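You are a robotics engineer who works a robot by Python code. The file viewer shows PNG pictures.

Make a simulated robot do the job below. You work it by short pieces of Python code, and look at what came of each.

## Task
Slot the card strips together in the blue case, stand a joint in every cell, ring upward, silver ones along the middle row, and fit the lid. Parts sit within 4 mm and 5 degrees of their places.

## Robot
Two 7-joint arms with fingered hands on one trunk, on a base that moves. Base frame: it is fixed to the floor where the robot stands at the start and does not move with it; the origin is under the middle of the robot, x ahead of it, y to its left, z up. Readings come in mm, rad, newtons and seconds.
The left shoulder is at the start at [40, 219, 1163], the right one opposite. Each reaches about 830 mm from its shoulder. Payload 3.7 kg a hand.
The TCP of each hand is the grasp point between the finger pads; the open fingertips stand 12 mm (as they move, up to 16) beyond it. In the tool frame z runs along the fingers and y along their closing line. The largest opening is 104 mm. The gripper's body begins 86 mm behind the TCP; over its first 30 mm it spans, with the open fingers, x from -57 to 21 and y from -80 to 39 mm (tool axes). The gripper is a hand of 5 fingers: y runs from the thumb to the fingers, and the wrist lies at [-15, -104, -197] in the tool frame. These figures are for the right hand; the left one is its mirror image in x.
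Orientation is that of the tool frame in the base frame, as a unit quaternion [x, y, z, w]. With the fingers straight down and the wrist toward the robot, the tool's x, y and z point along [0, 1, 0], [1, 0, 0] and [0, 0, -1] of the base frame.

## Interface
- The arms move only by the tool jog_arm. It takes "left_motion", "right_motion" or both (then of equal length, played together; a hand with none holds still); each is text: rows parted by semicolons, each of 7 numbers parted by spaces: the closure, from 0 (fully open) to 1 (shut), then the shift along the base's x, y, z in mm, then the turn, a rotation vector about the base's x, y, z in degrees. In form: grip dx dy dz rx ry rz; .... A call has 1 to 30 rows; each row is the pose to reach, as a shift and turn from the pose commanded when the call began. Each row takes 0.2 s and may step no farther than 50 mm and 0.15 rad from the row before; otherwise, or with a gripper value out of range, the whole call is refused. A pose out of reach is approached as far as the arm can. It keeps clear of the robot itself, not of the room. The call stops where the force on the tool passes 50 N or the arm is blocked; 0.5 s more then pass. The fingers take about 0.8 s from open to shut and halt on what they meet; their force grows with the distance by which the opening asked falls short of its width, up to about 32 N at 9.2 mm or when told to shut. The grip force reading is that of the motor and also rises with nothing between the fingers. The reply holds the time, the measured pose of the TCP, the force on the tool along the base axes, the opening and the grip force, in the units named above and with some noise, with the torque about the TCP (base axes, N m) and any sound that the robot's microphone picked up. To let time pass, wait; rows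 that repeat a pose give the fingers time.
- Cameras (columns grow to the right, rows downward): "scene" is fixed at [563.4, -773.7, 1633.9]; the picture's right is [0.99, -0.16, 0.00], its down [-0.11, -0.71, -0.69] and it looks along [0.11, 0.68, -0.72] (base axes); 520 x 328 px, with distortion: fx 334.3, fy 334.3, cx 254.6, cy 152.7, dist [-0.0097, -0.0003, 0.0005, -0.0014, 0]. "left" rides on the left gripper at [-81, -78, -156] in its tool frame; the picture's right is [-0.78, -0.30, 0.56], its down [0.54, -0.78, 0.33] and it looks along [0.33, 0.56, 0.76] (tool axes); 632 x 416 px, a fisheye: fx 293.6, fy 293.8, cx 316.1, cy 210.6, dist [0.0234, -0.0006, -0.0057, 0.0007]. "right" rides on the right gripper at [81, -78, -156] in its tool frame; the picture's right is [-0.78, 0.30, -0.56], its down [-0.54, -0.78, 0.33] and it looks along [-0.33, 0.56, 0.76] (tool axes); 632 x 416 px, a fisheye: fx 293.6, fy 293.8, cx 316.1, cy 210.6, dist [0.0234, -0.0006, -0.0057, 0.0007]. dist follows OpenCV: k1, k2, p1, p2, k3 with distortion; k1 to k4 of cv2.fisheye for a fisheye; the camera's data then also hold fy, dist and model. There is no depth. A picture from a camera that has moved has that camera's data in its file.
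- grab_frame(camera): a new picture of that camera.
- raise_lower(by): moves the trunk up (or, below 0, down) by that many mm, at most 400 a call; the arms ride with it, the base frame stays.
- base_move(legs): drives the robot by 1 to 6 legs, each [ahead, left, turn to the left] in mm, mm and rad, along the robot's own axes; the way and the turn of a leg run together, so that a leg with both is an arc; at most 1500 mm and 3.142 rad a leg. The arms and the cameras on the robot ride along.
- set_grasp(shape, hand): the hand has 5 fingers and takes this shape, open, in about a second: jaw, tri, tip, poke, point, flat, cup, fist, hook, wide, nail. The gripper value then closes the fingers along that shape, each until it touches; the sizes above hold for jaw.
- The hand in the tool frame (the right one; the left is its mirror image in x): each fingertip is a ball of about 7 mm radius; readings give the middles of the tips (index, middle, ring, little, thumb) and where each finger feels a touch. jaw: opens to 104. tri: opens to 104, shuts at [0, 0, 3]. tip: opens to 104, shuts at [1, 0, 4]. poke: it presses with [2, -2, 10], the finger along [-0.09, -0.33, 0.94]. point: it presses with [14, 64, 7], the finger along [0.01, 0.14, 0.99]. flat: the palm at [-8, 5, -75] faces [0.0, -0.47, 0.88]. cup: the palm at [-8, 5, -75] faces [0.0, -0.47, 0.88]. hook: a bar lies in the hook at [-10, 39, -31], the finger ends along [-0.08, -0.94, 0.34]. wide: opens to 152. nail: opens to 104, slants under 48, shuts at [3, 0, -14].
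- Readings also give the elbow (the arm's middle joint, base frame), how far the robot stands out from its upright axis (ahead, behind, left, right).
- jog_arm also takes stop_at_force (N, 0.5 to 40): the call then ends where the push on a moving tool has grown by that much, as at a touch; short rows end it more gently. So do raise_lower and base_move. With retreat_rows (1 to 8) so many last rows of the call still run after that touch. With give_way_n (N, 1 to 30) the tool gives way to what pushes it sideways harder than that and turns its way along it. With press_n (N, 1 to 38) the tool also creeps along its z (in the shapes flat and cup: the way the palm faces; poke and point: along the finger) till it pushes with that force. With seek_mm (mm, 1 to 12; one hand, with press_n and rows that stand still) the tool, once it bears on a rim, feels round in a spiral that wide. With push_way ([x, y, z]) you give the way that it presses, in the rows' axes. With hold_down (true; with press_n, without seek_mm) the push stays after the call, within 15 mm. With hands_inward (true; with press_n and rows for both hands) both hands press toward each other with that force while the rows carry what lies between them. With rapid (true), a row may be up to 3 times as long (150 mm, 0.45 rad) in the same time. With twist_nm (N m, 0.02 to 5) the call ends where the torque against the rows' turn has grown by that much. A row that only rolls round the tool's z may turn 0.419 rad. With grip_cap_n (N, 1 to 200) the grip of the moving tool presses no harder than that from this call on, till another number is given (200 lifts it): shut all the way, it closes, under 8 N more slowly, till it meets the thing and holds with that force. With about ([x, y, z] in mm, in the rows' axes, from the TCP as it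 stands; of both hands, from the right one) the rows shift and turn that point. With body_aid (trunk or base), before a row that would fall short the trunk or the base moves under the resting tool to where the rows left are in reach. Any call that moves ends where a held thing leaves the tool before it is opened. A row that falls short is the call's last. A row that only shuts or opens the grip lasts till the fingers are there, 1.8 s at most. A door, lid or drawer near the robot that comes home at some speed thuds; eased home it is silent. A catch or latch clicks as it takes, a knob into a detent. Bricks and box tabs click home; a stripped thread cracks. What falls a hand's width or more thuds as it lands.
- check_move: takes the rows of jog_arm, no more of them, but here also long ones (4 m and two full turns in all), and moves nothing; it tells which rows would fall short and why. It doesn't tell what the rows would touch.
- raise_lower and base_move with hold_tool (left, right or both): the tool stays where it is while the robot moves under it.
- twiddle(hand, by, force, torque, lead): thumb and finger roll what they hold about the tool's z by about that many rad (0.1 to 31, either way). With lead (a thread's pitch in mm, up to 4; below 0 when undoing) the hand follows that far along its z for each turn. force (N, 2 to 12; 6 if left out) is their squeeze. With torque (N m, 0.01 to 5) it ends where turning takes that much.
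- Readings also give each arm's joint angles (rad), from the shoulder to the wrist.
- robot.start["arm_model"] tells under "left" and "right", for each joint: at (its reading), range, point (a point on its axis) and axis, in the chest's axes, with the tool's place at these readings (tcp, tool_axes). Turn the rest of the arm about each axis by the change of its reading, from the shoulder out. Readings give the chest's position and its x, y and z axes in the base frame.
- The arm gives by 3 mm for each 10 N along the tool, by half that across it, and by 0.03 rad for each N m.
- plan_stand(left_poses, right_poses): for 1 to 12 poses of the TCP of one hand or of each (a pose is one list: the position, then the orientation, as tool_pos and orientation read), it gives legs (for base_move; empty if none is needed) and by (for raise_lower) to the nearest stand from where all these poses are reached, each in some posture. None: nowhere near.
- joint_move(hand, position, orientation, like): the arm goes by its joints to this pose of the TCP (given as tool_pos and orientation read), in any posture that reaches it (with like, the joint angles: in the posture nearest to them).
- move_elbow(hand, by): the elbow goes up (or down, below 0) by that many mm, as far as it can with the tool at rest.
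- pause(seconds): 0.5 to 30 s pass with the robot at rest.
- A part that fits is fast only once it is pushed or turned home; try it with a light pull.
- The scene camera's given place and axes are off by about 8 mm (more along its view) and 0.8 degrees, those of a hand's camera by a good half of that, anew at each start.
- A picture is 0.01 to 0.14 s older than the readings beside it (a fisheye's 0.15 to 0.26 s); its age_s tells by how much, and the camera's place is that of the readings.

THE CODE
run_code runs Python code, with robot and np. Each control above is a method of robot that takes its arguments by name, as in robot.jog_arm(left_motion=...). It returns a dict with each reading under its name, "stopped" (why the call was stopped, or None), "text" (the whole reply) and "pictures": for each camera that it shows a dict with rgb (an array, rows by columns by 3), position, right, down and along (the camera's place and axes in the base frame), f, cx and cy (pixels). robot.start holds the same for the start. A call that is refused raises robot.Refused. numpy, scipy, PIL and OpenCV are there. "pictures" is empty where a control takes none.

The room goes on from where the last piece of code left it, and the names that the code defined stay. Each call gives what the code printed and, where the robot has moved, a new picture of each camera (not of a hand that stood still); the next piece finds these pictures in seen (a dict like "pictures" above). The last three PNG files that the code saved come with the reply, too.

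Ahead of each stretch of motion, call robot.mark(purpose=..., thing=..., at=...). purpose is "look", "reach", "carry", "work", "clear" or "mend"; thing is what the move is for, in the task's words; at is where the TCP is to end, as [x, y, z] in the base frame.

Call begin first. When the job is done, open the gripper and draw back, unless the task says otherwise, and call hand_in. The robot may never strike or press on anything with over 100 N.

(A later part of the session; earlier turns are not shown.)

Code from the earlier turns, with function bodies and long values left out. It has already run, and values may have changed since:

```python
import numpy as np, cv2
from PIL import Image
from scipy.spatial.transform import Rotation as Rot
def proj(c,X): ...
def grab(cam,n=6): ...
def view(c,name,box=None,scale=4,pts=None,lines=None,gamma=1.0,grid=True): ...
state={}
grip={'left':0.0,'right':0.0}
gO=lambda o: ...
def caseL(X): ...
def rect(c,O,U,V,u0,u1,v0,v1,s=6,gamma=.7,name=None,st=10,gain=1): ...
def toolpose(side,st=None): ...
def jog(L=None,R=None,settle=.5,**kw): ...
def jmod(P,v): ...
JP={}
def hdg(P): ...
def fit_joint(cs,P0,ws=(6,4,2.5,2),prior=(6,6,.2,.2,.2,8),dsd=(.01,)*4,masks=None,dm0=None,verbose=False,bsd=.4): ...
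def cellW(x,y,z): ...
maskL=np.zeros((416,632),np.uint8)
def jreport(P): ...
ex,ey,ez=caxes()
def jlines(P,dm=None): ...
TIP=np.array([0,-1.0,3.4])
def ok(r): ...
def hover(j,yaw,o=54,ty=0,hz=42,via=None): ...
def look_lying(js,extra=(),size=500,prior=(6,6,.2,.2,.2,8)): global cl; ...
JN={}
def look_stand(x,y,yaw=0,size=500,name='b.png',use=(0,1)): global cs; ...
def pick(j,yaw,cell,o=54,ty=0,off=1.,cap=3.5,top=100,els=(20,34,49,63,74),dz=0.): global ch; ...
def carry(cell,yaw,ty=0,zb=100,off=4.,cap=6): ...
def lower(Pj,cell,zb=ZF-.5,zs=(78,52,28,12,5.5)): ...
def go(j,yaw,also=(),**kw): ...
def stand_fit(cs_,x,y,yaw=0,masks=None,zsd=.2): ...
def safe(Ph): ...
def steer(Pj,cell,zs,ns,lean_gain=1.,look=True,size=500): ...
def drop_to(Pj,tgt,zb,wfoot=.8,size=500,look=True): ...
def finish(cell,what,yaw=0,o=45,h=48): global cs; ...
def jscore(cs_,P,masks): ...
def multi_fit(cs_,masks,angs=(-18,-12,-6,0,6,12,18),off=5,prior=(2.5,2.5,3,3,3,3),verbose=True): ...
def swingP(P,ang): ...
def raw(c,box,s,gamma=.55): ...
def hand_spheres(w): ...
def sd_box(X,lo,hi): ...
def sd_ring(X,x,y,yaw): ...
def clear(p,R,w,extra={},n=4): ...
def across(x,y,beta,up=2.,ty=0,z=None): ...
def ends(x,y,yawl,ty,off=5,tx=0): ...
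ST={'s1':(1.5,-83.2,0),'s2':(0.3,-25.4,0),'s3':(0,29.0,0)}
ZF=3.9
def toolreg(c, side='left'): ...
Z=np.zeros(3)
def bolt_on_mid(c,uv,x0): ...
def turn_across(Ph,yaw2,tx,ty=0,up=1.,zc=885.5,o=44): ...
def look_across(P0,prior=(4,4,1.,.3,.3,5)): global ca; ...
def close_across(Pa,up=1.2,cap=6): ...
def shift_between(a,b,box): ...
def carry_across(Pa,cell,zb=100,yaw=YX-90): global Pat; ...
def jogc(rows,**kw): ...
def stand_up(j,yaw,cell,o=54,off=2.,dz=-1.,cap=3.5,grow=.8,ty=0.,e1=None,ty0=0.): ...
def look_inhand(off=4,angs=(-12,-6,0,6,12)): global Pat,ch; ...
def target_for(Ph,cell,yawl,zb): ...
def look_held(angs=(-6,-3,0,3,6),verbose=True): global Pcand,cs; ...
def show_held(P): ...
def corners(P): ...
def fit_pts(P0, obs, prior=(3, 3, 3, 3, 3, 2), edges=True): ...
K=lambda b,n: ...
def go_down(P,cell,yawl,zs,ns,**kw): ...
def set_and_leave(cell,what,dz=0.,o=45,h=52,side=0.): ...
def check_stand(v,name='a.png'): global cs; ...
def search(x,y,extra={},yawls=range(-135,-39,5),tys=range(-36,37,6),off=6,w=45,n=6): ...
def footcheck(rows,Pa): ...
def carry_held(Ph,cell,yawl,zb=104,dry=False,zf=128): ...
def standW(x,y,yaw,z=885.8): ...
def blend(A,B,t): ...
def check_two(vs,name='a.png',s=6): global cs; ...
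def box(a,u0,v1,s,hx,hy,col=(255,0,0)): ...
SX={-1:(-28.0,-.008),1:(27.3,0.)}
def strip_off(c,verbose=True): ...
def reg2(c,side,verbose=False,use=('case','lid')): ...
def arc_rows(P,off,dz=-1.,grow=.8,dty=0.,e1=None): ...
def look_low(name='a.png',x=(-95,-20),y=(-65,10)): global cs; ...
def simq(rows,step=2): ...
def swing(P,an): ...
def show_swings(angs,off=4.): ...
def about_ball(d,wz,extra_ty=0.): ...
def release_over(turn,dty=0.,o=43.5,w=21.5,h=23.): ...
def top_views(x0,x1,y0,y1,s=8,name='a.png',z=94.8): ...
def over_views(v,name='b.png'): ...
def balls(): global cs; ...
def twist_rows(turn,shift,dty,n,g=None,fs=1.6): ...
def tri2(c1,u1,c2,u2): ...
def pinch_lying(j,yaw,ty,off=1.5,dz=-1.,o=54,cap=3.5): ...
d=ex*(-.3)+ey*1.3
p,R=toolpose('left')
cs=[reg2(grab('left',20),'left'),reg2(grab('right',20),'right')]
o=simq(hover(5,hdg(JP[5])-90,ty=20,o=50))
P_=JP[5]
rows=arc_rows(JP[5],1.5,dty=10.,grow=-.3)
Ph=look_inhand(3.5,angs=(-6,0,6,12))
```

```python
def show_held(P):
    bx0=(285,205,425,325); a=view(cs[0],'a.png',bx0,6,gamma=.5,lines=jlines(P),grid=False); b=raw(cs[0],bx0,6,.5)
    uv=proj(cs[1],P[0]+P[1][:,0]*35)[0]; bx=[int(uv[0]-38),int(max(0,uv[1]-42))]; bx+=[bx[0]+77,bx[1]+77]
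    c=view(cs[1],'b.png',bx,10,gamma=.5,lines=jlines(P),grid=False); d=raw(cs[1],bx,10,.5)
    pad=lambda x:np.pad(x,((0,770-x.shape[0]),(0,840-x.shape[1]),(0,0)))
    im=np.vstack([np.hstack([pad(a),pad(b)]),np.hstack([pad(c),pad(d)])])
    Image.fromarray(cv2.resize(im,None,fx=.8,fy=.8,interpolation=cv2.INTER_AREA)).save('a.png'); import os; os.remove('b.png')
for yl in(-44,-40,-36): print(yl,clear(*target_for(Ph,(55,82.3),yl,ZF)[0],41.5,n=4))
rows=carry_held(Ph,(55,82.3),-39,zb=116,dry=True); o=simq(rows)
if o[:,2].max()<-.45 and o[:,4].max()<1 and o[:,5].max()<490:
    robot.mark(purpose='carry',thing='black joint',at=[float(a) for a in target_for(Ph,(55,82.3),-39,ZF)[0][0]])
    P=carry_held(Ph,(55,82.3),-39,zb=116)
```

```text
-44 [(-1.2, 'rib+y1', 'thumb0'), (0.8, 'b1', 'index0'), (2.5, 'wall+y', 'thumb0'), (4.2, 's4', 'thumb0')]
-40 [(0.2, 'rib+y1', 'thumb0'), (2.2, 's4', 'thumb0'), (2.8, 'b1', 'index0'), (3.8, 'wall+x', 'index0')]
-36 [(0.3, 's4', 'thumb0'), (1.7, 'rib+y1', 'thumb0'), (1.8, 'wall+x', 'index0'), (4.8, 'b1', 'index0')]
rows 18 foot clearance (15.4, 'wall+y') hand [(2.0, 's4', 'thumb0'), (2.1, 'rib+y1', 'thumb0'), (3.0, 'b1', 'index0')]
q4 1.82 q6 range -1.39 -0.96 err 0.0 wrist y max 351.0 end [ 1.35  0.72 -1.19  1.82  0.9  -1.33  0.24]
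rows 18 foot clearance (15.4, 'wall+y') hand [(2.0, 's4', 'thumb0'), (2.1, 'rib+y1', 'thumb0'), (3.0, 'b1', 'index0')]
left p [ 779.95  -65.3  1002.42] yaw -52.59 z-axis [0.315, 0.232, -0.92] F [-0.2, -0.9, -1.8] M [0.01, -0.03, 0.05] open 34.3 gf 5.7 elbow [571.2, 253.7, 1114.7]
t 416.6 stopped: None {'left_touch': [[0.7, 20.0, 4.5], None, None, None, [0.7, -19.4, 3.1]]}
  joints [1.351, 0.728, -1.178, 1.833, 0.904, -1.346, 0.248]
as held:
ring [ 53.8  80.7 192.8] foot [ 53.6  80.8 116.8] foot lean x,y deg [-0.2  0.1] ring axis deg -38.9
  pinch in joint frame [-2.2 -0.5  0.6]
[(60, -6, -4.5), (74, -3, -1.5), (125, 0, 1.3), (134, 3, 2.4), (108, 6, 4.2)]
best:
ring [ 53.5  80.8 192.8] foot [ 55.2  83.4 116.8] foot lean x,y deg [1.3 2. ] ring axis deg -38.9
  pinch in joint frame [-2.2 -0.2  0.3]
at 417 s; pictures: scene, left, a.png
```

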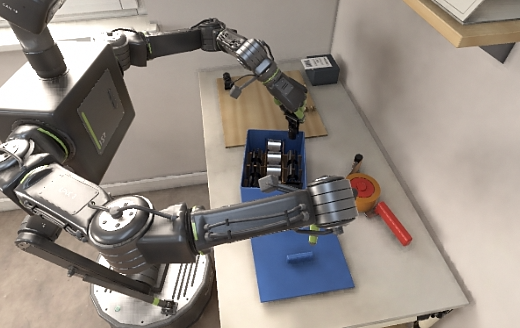

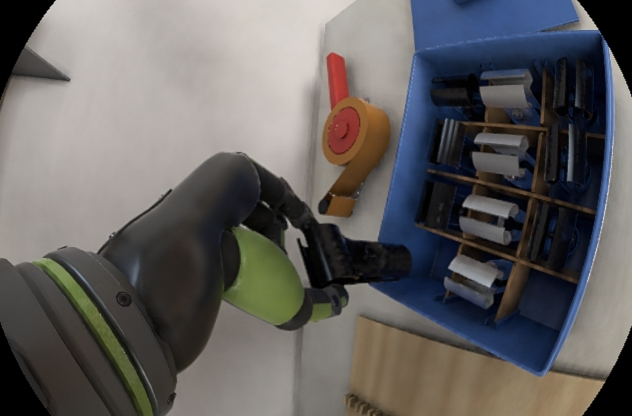

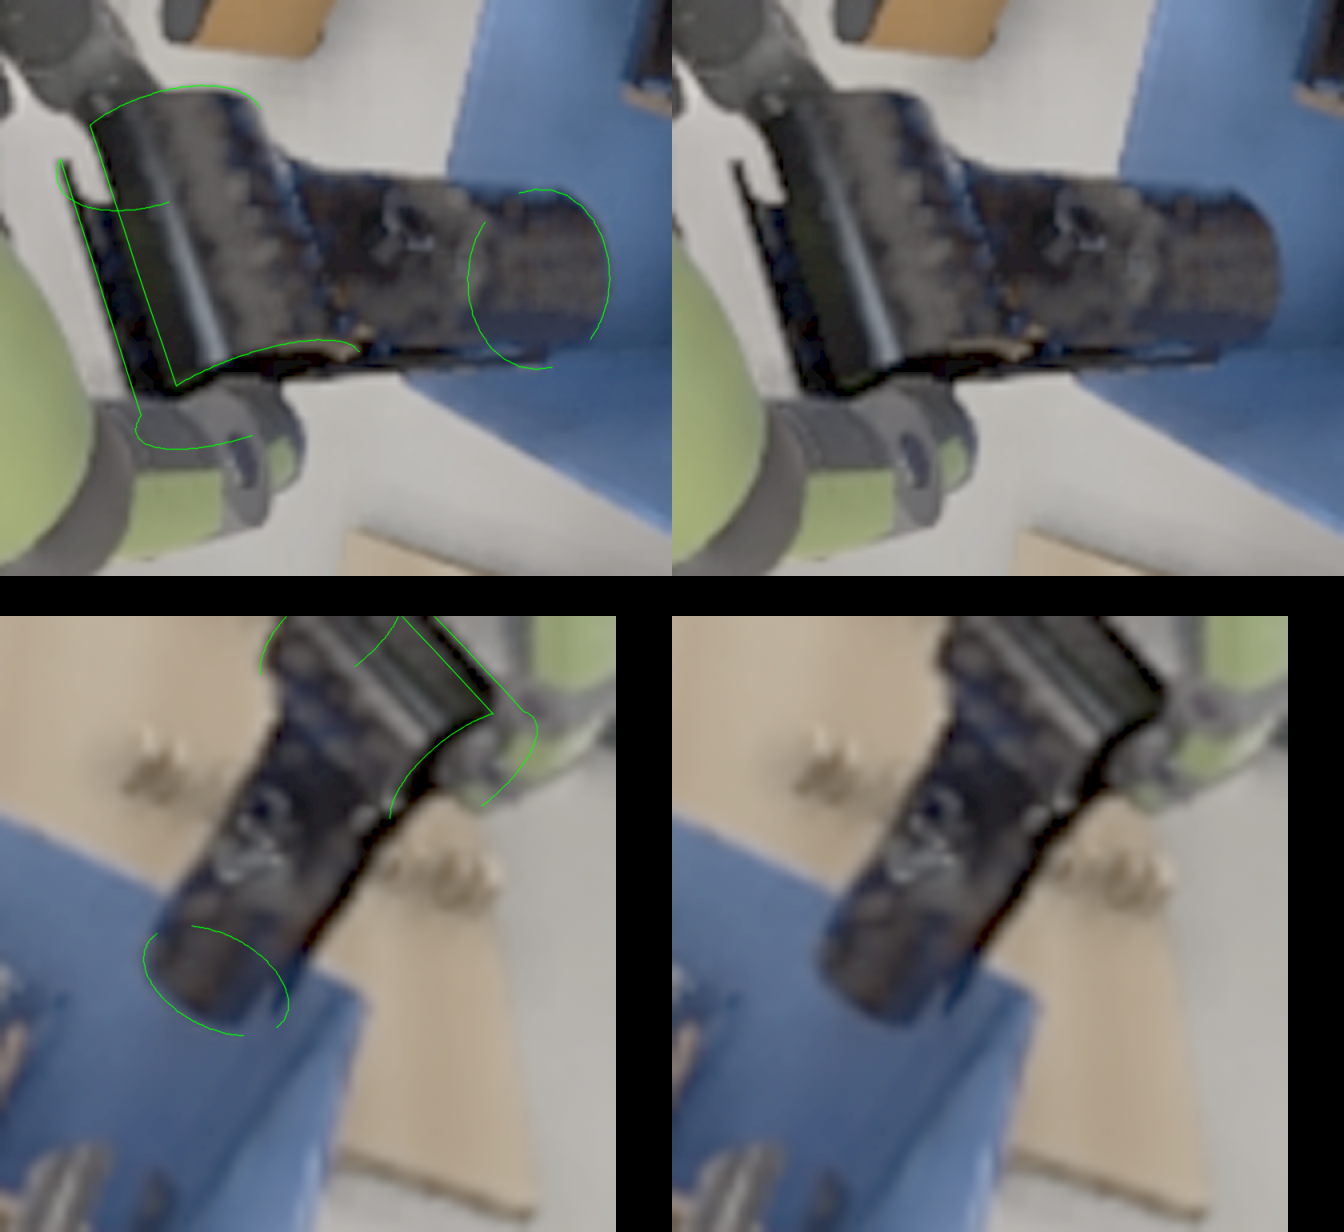

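```python
cB=reg2(grab('left',24),'left',verbose=True)
rect(cB,cellW(0,0,94.8),ex,ey,-90,90,-115,115,s=5,gamma=.45,name='b.png',st=5); print(caseL(cB['position']))
P=Pcand[3]
pr,Rr=toolreg(cs[0]); Pat=(Rr.T@(P[0]-pr),Rr.T@P[1])
d=strip_off(cs[0],False); print(d); P=(P[0]-ex*d[0]-ey*d[1],P[1])
go_down(P,(55,82.3),-39,(74,26),(2,2))
def look_low(name='a.png'):
    global cs
    cs=[reg2(grab('left',16),'left'),reg2(grab('right',12),'right')]
    pr,Rr=toolreg(cs[0]); P0=(pr+Rr@Pat[0],Rr@Pat[1]); jreport(P0); print('ball mid',caseL(pr+Rr@TIP).round(1),'reading',caseL(toolpose('left')[0]+toolpose('left')[1]@TIP).round(1))
    a=view(cs[0],'t.png',(285,205,425,325),6,gamma=.5,lines=jlines(P0),grid=False)
    uv=proj(cs[1],P0[0])[0]; u0,v0=int(uv[0]-30),int(max(0,uv[1]-30)); b=view(cs[1],'t.png',(u0,v0,u0+60,v0+72),10,gamma=.5,lines=jlines(P0),grid=False)
    import os; os.remove('t.png'); Image.fromarray(np.hstack([a,b])).save(name)
    Pf,dm=fit_joint(cs,P0,ws=(2,1.5),prior=(1.5,1.5,1,.7,.7,1.5),masks=[maskL,None],bsd=.25); jreport(Pf); print(clear(pr,Rr,35,n=3)); return P0
P0=look_low()
```

```text
strips x {-1: [-1.2, -0.8, -0.8, -0.2, -0.2, 0.0, 0.5, 0.5, 0.8, 1.0, 1.1, 1.4], 0: [], 1: [0.1, -0.1, 0.1]}
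  strips y {-1: [0.5, 0.6, 0.5, 0.8, 0.4, 0.2], 0: [0.6, 0.5, 0.4, 0.5, 0.2, 0.2, 0.2, 0.0, 0.1, 0.1, 0.0], 1: [0.0, 0.0, 0.1, 0.0, -0.2, -0.1, -0.2, -0.4, -0.5, -0.5, -0.8]}
strip offset left [0.1 0.1]
[[-96.71  27.96 313.38]]
[0.12 0.12]
ball z at the end [ 54.7  82.3 104.2]
left p [781.36 -64.12 913.35] yaw -52.59 z-axis [0.285, 0.206, -0.936] F [-0.1, 0.1, -2.0] M [-0.05, 0.02, -0.01] open 34.3 gf 6.0 elbow [558.6, 256.5, 1069.6]
t 417.9 stopped: None {'left_touch': [[0.0, 19.7, 4.8], None, None, None, [0.6, -20.6, 2.9]]}
  joints [1.171, 0.742, -1.218, 1.803, 0.777, -1.178, 0.279]
strip offset left [0.  0.5]
strip offset right [-0.4  0. ]
ring [ 54.2  82.  106. ] foot [54.  82.1 30. ] foot lean x,y deg [-0.1  0.1] ring axis deg -39.0
  pinch in joint frame [ 0.2 -0.1  0.1]
ball mid [[ 53.2  81.8 108.4]] reading [[ 54.1  81.9 105.8]]
ring [ 54.3  82.1 105.5] foot [54.3 82.2 29.5] foot lean x,y deg [0. 0.] ring axis deg -38.8
  pinch in joint frame [-0.3 -0.1  0.3]
[(7.8, 'wall+x', 'index0'), (8.3, 'wall+y', 'thumb0'), (16.3, 's4', 'thumb0')]
at 418 s; pictures: scene, left, b.png, a.png
```

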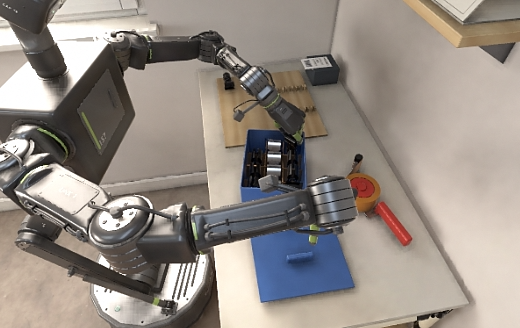

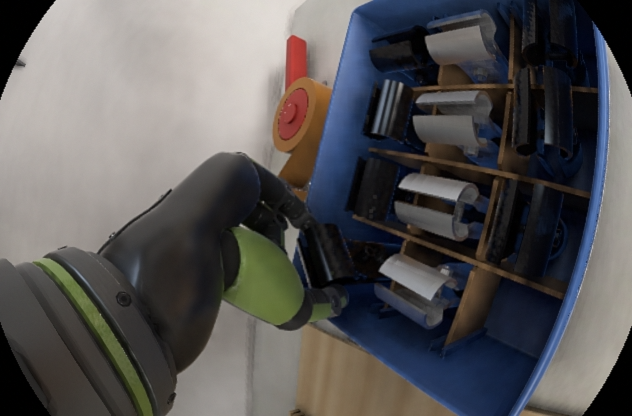

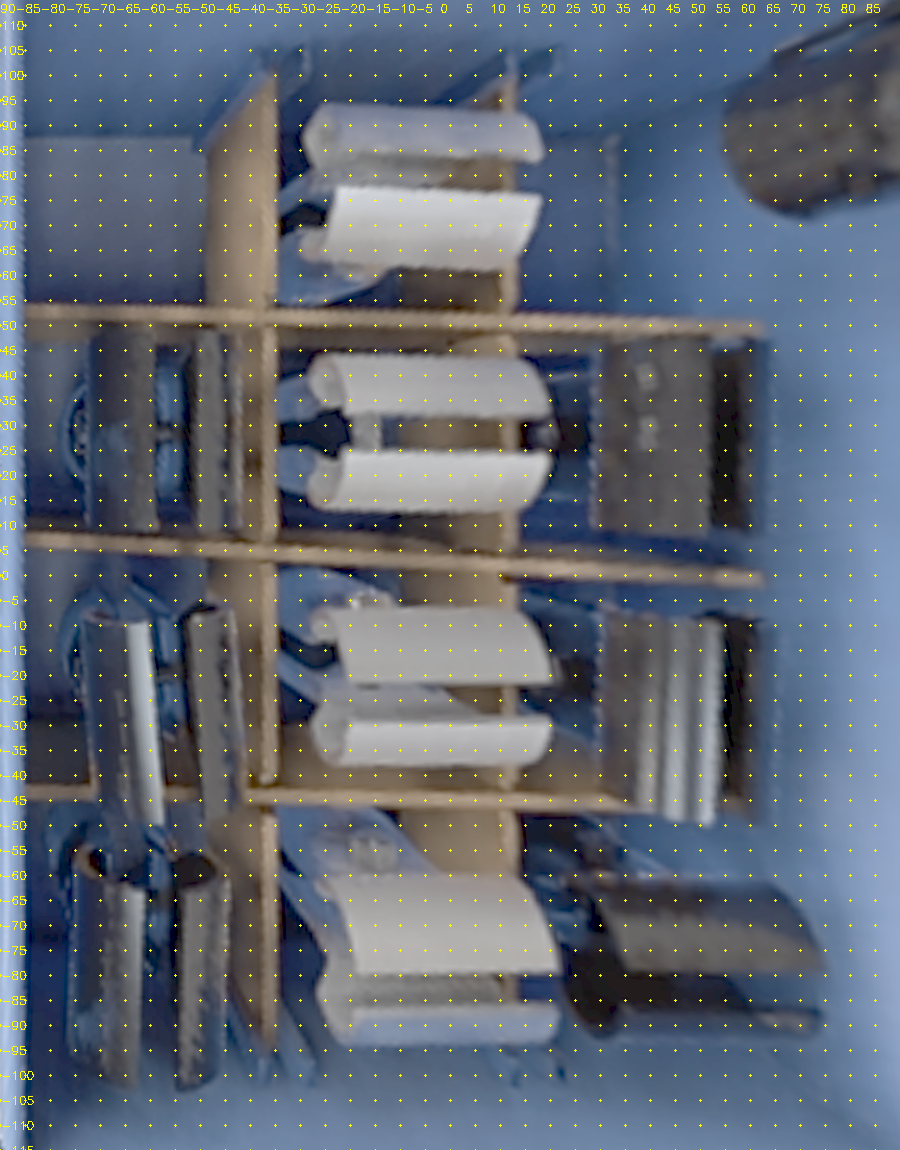

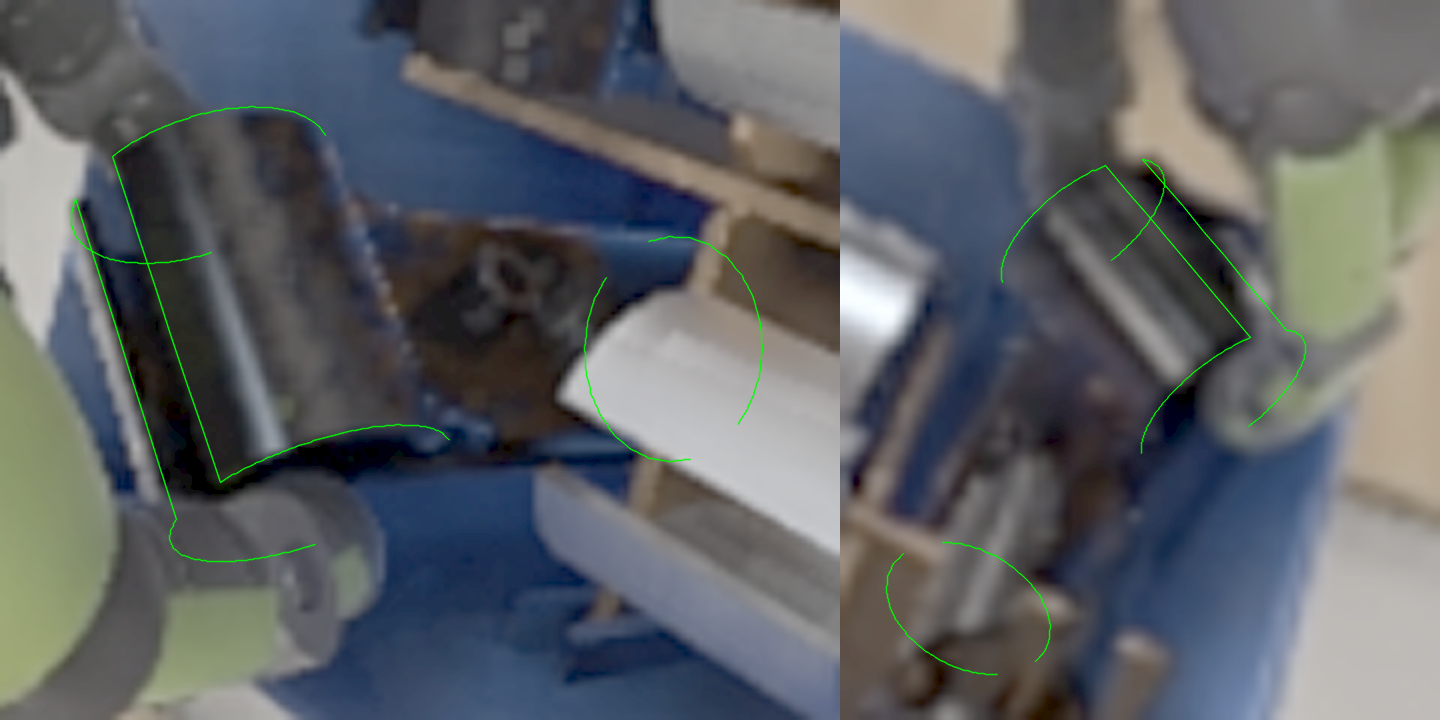

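```python
SX[-1]=(-27.6,-.002); ST['s4']=(-2.3,80.7,-2)
d=ex*(1.0)+ey*(.3)
r=jog([(1.0,d+[0,0,-7],Z),(1.0,d+[0,0,-17],Z),(1.0,d+[0,0,-23.5],Z),(1.0,d+[0,0,-27],Z)],stop_at_force=3.5,settle=.4)
P0=look_low(); pr,Rr=toolreg(cs[0]); print(clear(pr,Rr,41.5,n=4))
```

```text
left p [783.41 -62.86 888.74] yaw -52.54 z-axis [0.288, 0.208, -0.935] F [0.6, 1.6, 1.1] M [0.0, 0.01, 0.01] open 33.9 gf 6.6 elbow [553.4, 259.2, 1062.5]
t 419.5 stopped: None {'left_touch': [[0.0, 21.4, 3.7], None, None, None, [0.6, -19.0, 2.9]]}
strip offset left [0.3 0.2]
strip offset right [-0.2  0. ]
ring [55.2 83.4 79.3] foot [55.2 83.7  3.3] foot lean x,y deg [-0.1  0.2] ring axis deg -39.0
  pinch in joint frame [-1.9  0.3 -0.5]
ball mid [[54.3 83.2 81.7]] reading [[55.8 83.6 81.2]]
ring [55.4 82.9 78.7] foot [55.5 82.6  2.7] foot lean x,y deg [ 0.1 -0.3] ring axis deg -38.9
  pinch in joint frame [-2.5 -0.1 -0.8]
[(1.3, 'rib+y1', 'thumb0'), (4.1, 's4', 'thumb0'), (4.4, 'b1', 'index0')]
[(-0.7, 'rib+y1', 'thumb0'), (2.3, 'wall+x', 'index0'), (3.7, 's4', 'thumb0'), (3.7, 'wall+y', 'thumb0')]
at 420 s; pictures: scene, left, a.png
```

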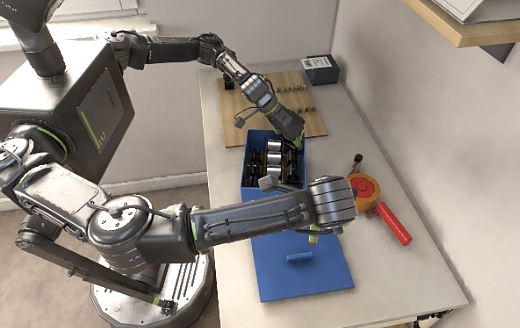

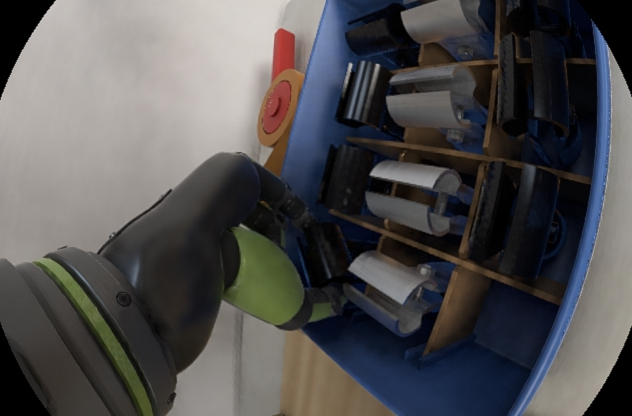

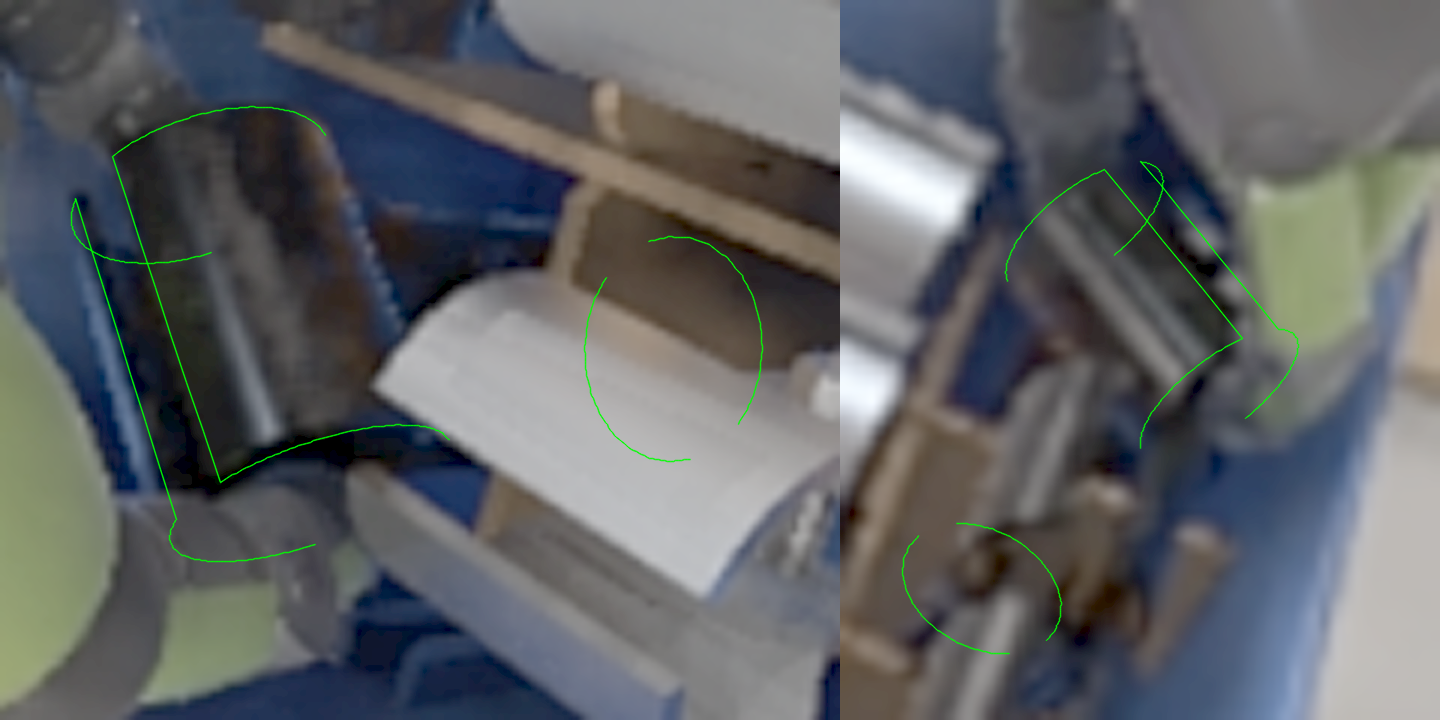

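```python
def release_over(turn,dty=0.,o=42,w=18.5,h=23.):
    p,R=toolpose('left'); robot.mark(purpose='clear',thing='black joint',at=[float(a) for a in p+[0,0,h]])
    rows=[(gO(o),np.array([0,0,.6]),Z),(gO(o),np.array([0,0,8.]),Z),(gO(o),np.array([0,0,h-3]),Z)]
    n=int(np.ceil(abs(turn)/8.))+1; ww=np.ones(n); ww[0]=ww[-1]=.5; fs=np.cumsum(ww)/ww.sum()
    rows+=[(gO(o+(w-o)*min(1,.25+f*1.6)),*about_ball([0,0,h],turn*f,dty*f)) for f in fs]
    pr,Rr=toolreg(cs[0]); print([clear(pr+d,Rot.from_rotvec(np.radians(w_)).as_matrix()@Rr,104*(1-g_),n=1)[0] for g_,d,w_ in rows]); simq(rows)
    return rows
rows=release_over(-52,h=24)
print(clear(*ends(55.3,82.9,-91,20.7,19.3),18.5,n=2))
jogc(rows,settle=.5)
B=balls(); v=B[0]-B[1]; print('line',np.degrees(np.arctan2(v[1],v[0])).round(1),'rho',np.linalg.norm(v)/2)
top_views(15,90,45,118); over_views((55.3,82.9,-39))
print(stand_fit(cs,55.3,82.9,-39,masks=[maskL,None])[1:])
```

```text
[(-0.6, 'rib+y1', 'thumb0'), (2.2, 'wall+x', 'index0'), (3.2, 'wall+x', 'index0'), (5.8, 'wall+y', 'thumb0'), (5.2, 'wall+y', 'thumb0'), (5.2, 'wall+y', 'thumb0'), (5.2, 'wall+y', 'thumb0'), (3.9, 'wall+y', 'thumb0'), (2.9, 'wall+y', 'thumb0'), (2.3, 'wall+y', 'thumb0'), (2.1, 'wall+y', 'thumb0')]
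q4 1.48 q6 range -1.15 -0.92 err 0.0 wrist y max 55.0 end [ 1.16  0.78 -1.13  1.48  1.66 -1.05 -1.15]
[(-1.0, 'wall+y', 'thumb0'), (11.1, 'b1', 'index0')]
left p [781.37 -63.2  907.62] yaw -104.78 z-axis [0.333, -0.1, -0.938] F [0.4, 0.5, -0.5] M [0.03, 0.0, 0.0] open 17.3 gf 0.1 elbow [555.3, 268.2, 1079.5]
t 422.6 stopped: None {}
  joints [1.187, 0.787, -1.185, 1.48, 1.693, -1.018, -1.161]
strip offset left [-0.8 -0.1]
strip offset right [-0.2  0. ]
balls [[55.5, 64.8, 101.1], [56.8, 96.9, 101.6]] mid [ 56.1  80.9 101.4]
line -92.3 rho 16.05661857303711
(array([54.8, 83.8, 79.9]), np.float64(-39.4))
at 423 s; pictures: scene, left, a.png, b.png
```

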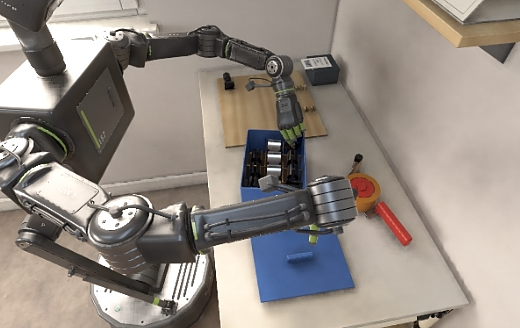

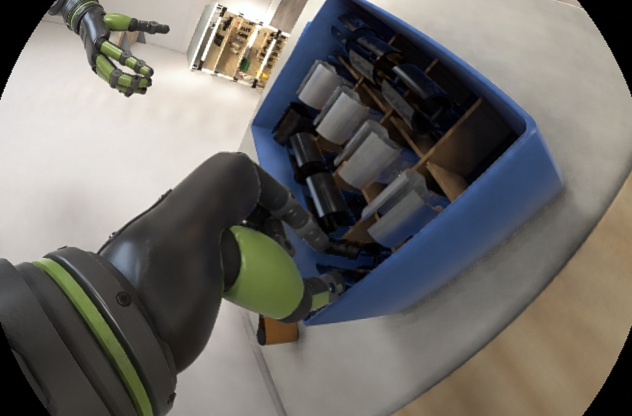

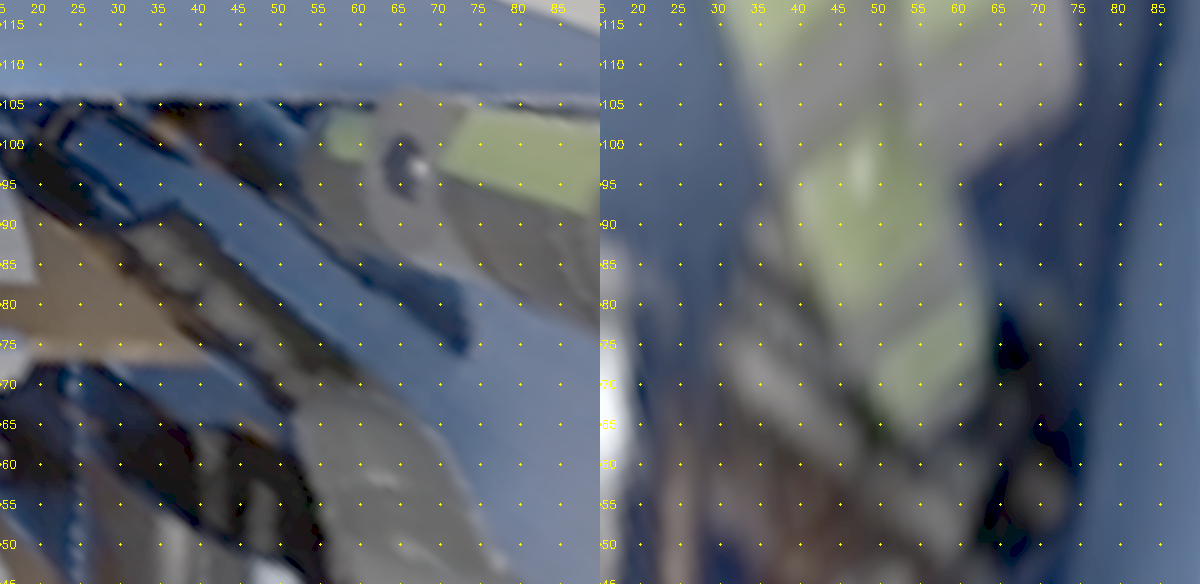

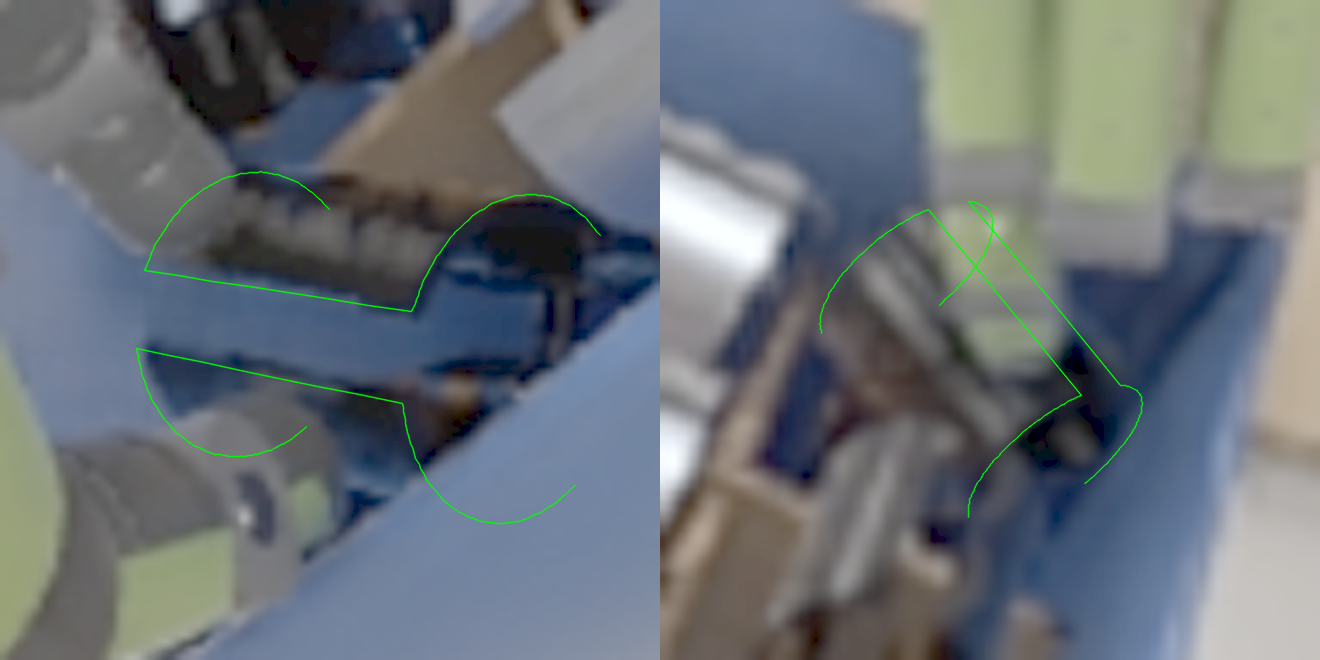

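```python
p,R=toolpose('left'); robot.mark(purpose='work',thing='black joint',at=[float(a) for a in p+[0,0,-2]])
g=grip['left']; fs=(.02,.12,.3,.5,.7,.88,1.)
rows=[(g,*about_ball((ex*(-.9)+ey*1.8)*min(1,f*2.5)+[0,0,-1.9*min(1,.7+f*3)],38*f)) for f in fs]
r=jog(rows,settle=.4)
B=balls(); v=B[0]-B[1]; print('line',np.degrees(np.arctan2(v[1],v[0])).round(1),'rho',np.linalg.norm(v)/2)
top_views(15,90,45,118); over_views((55.3,82.9,0))
```

```text
left p [782.35 -61.18 907.71] yaw -67.03 z-axis [0.328, 0.124, -0.937] F [-0.9, 0.0, 1.2] M [-0.01, 0.01, 0.01] open 17.8 gf 0.0 elbow [548.1, 275.0, 1084.0]
t 424.4 stopped: None {'left_touch': [[2.8, 18.0, 11.8], None, None, None, [-4.6, -17.0, 8.1]]}
strip offset left [0. 0.]
strip offset right [-0.1  0. ]
balls [[63.8, 70.5, 101.6], [43.8, 98.2, 102.0]] mid [ 53.8  84.4 101.8]
line -54.1 rho 17.05710995450282
at 424 s; pictures: scene, left, a.png, b.png
```

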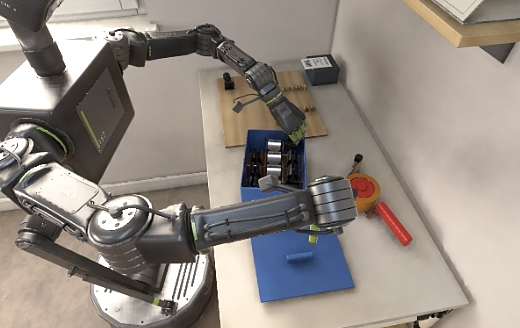

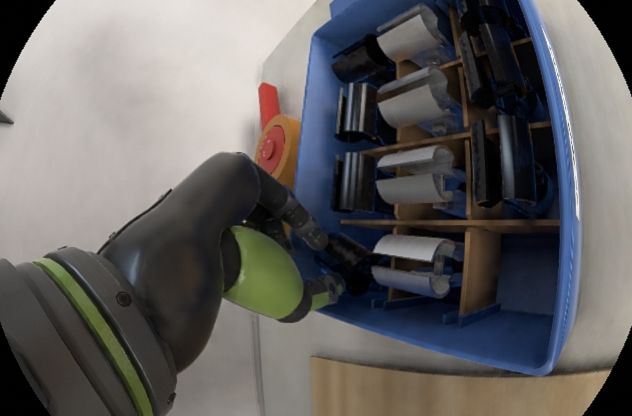

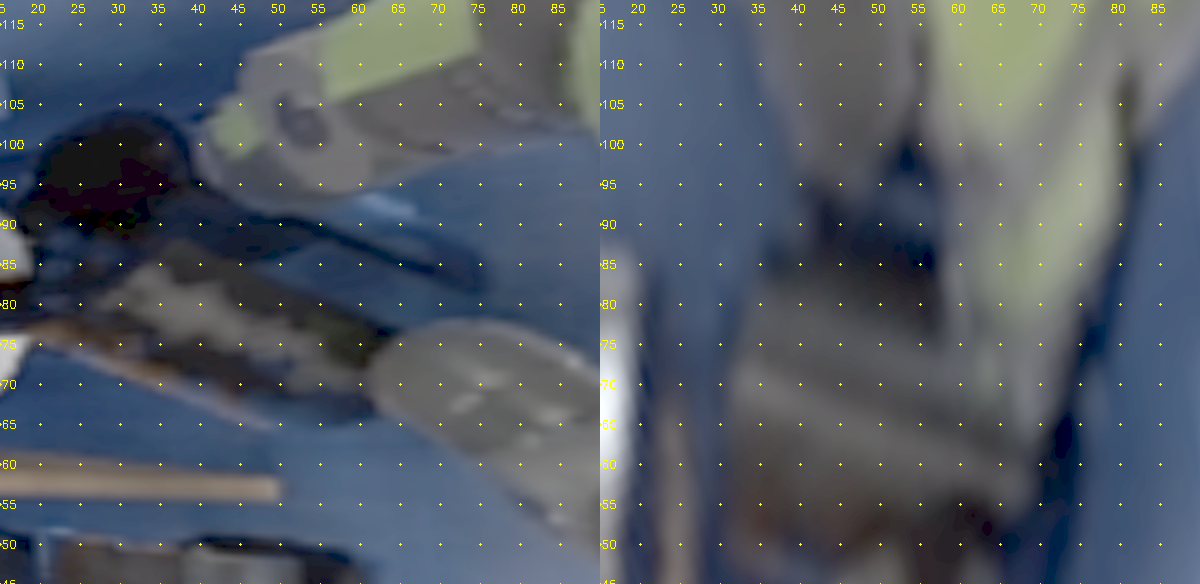

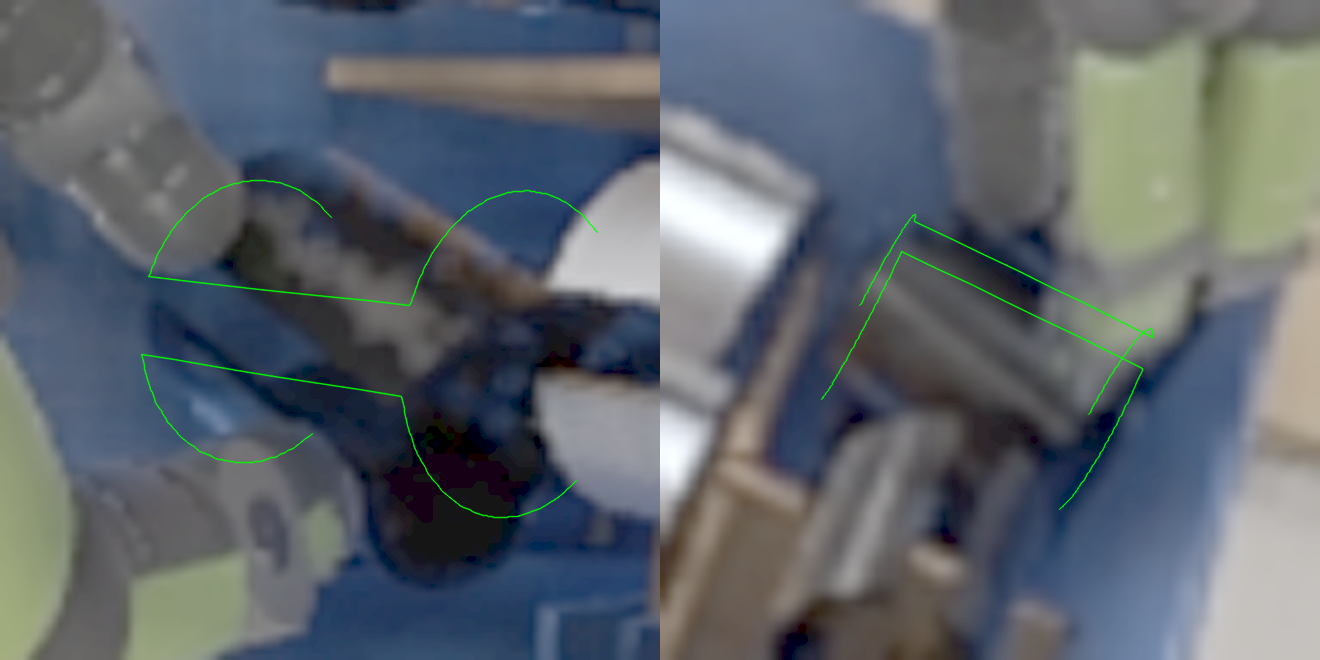

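```python
rows=twist_rows(17,(1.3,-1.3,0),0,4)
r=jog(rows,settle=.4)
B=balls(); v=B[0]-B[1]; print('line',np.degrees(np.arctan2(v[1],v[0])).round(1),'rho',np.linalg.norm(v)/2)
top_views(15,90,45,118); over_views((55.3,82.9,0))
```

```text
left p [784.06 -62.77 907.25] yaw -49.63 z-axis [0.273, 0.213, -0.938] F [0.0, 0.1, 1.2] M [0.01, -0.04, -0.01] open 18.8 gf 0.1 elbow [560.0, 256.5, 1077.0]
t 425.7 stopped: None {'left_touch': [[2.4, 16.6, 12.4], None, None, None, None]}
strip offset left [0.8 1.2]
strip offset right [-0.2  0. ]
balls [[68.5, 72.8, 100.9], [41.1, 92.8, 102.3]] mid [ 54.8  82.8 101.6]
line -36.1 rho 16.927344741571233
at 426 s; pictures: scene, left, a.png, b.png
```

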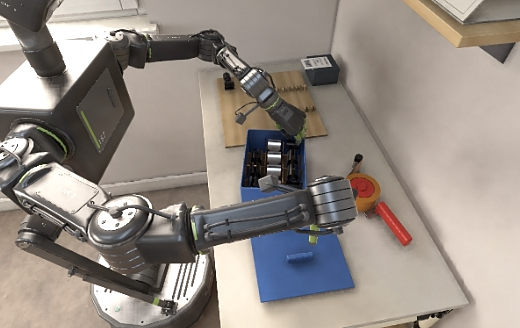

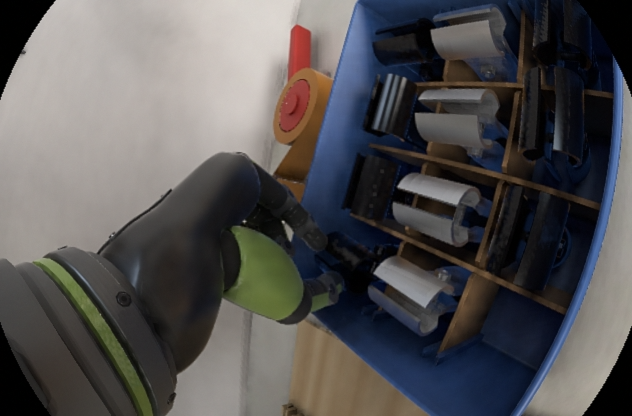

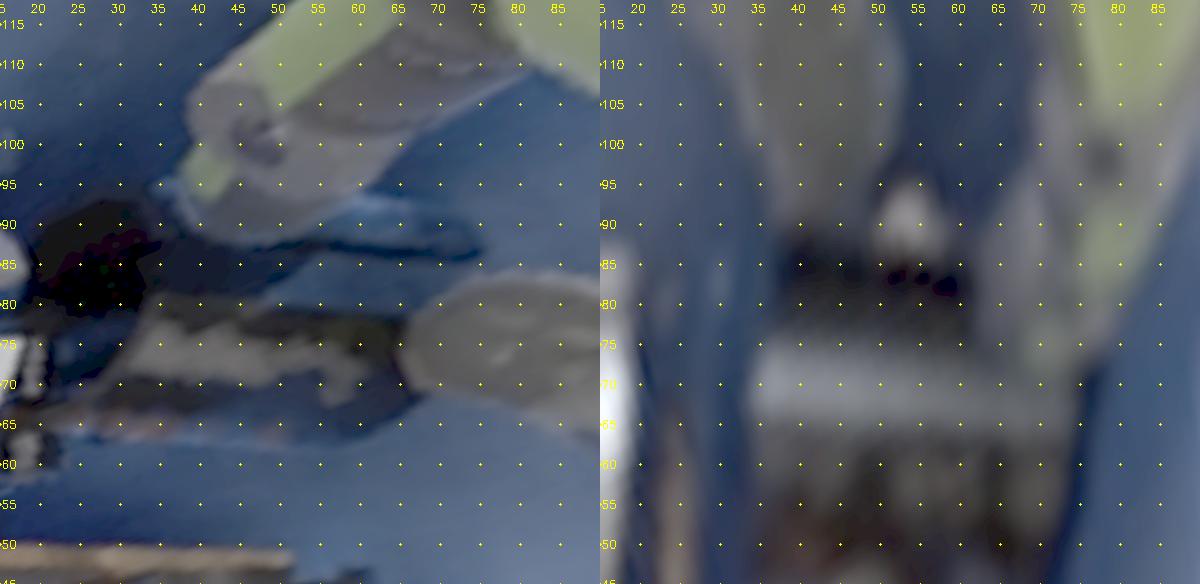

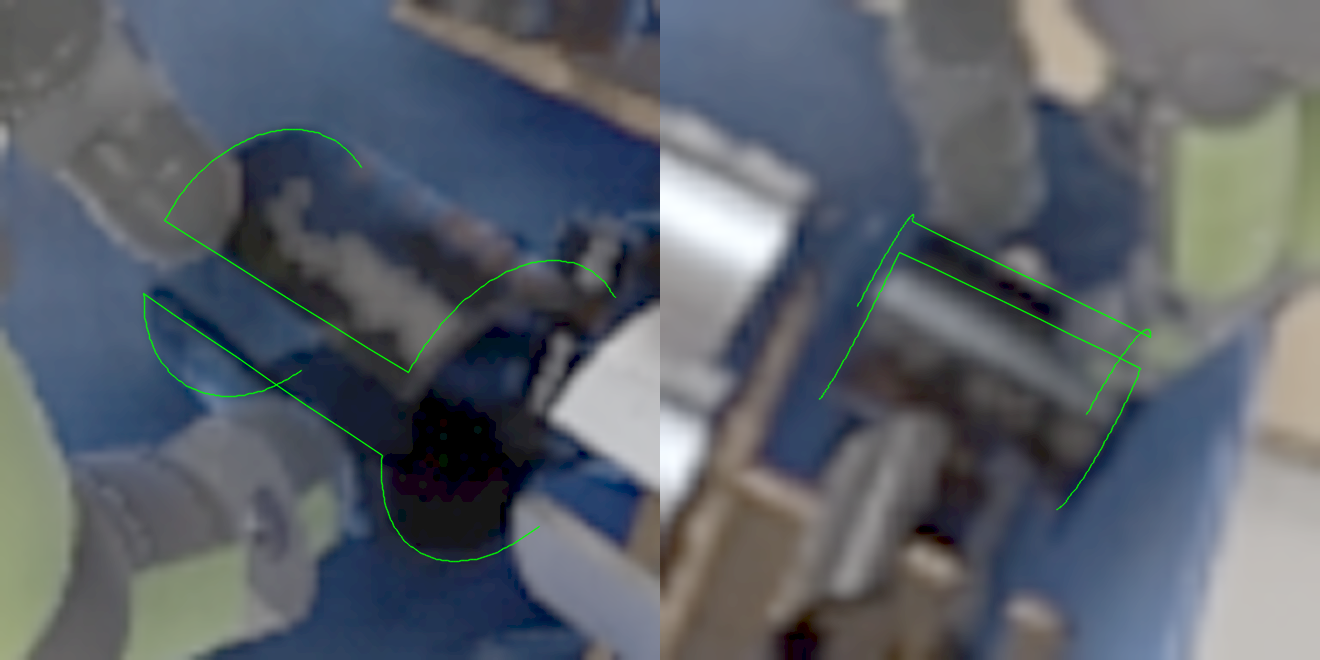

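```python
rows=twist_rows(5.3,(.7,0,0),0,2); g,d,w=rows[-1]
r=jog(rows,settle=.2)
p,R=toolpose('left'); robot.mark(purpose='clear',thing='black joint',at=[float(a) for a in p+[0,0,40]])
r=jog([(g,np.array([0,0,6.]),Z),(gO(26),np.array([0,0,22.]),Z),(gO(40),np.array([0,0,40.]),Z)],settle=.4)
cs=[reg2(grab('left',20),'left'),reg2(grab('right',16),'right')]
top_views(-30,90,45,118,s=6)
```

```text
left p [786.29 -62.66 907.97] yaw -44.53 z-axis [0.254, 0.243, -0.936] F [0.7, -0.6, 1.6] M [-0.01, 0.02, -0.02] open 19.6 gf 0.0 elbow [561.5, 247.8, 1071.3]
t 426.5 stopped: None {'left_touch': [[2.1, 17.8, 11.3], None, None, None, [-3.8, -16.8, 8.6]]}
left p [785.   -63.08 948.14] yaw -44.61 z-axis [0.254, 0.245, -0.935] F [0.2, 0.6, 0.4] M [0.0, 0.01, -0.01] open 38.8 gf 0.0 elbow [571.0, 247.4, 1088.0]
t 427.6 stopped: None {}
strip offset left [0.6 0.8]
strip offset right [-0.1 -0.2]
at 428 s; pictures: scene, left, a.png
```

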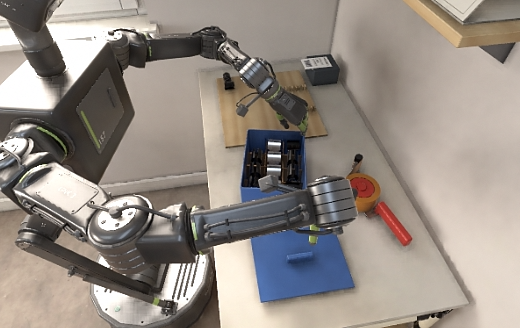

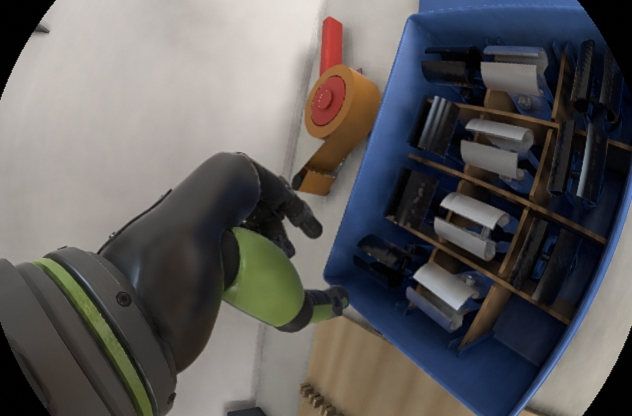

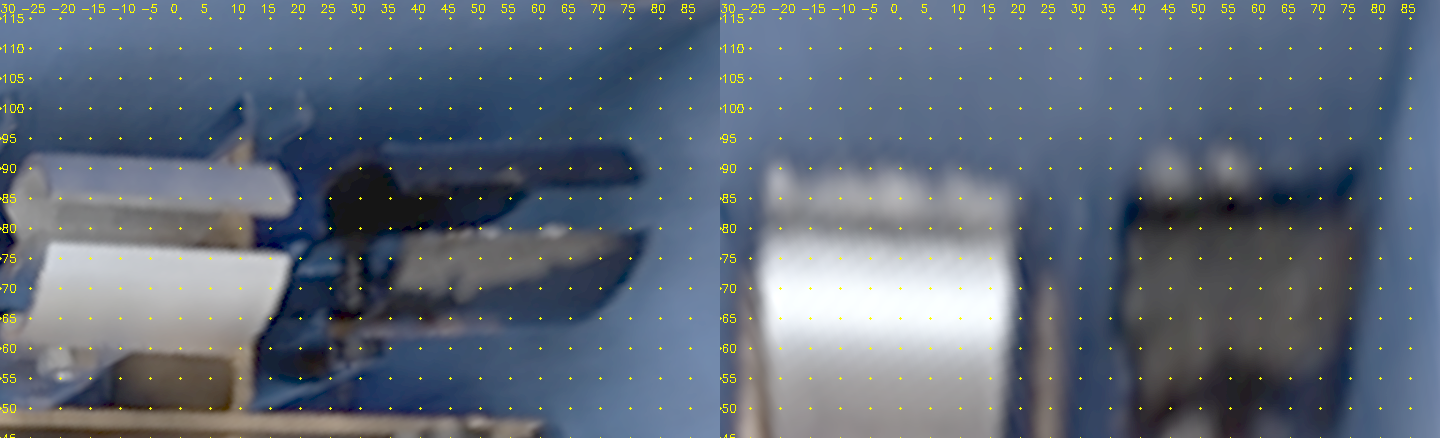

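```python
ST['cB']=(57,83,1); ST['s4']=(-1.9,80.4,-2)
o=simq(hover(4,hdg(JP[4])-90,ty=24))
if o[:,2].max()<-.45:
    go(4,hdg(JP[4])-90,ty=24); print(state['left_joint angles'])
```

```text
q4 1.85 q6 range -1.43 -0.97 err 0.0 wrist y max 295.0 end [ 0.91  1.85 -1.45  2.2   0.5  -0.97  1.09]
left p [623.3  366.68 870.28] yaw 3.83 z-axis [-0.027, 0.402, -0.915] F [0.2, 0.5, 0.1] M [0.0, 0.02, -0.01] open 51.6 gf 0.0 elbow [308.3, 436.3, 1203.3]
t 430.5 stopped: None {}
[(63, 0.21)] v [-2.02 -0.02 -0.03 -0.01 -0.   -0.25] bloom -0.52
4 [621.8 370.4 826. ] 93.5
[0.918, 1.854, -1.459, 2.21, 0.499, -0.974, 1.093]
at 430 s; pictures: scene, left, a.png
```

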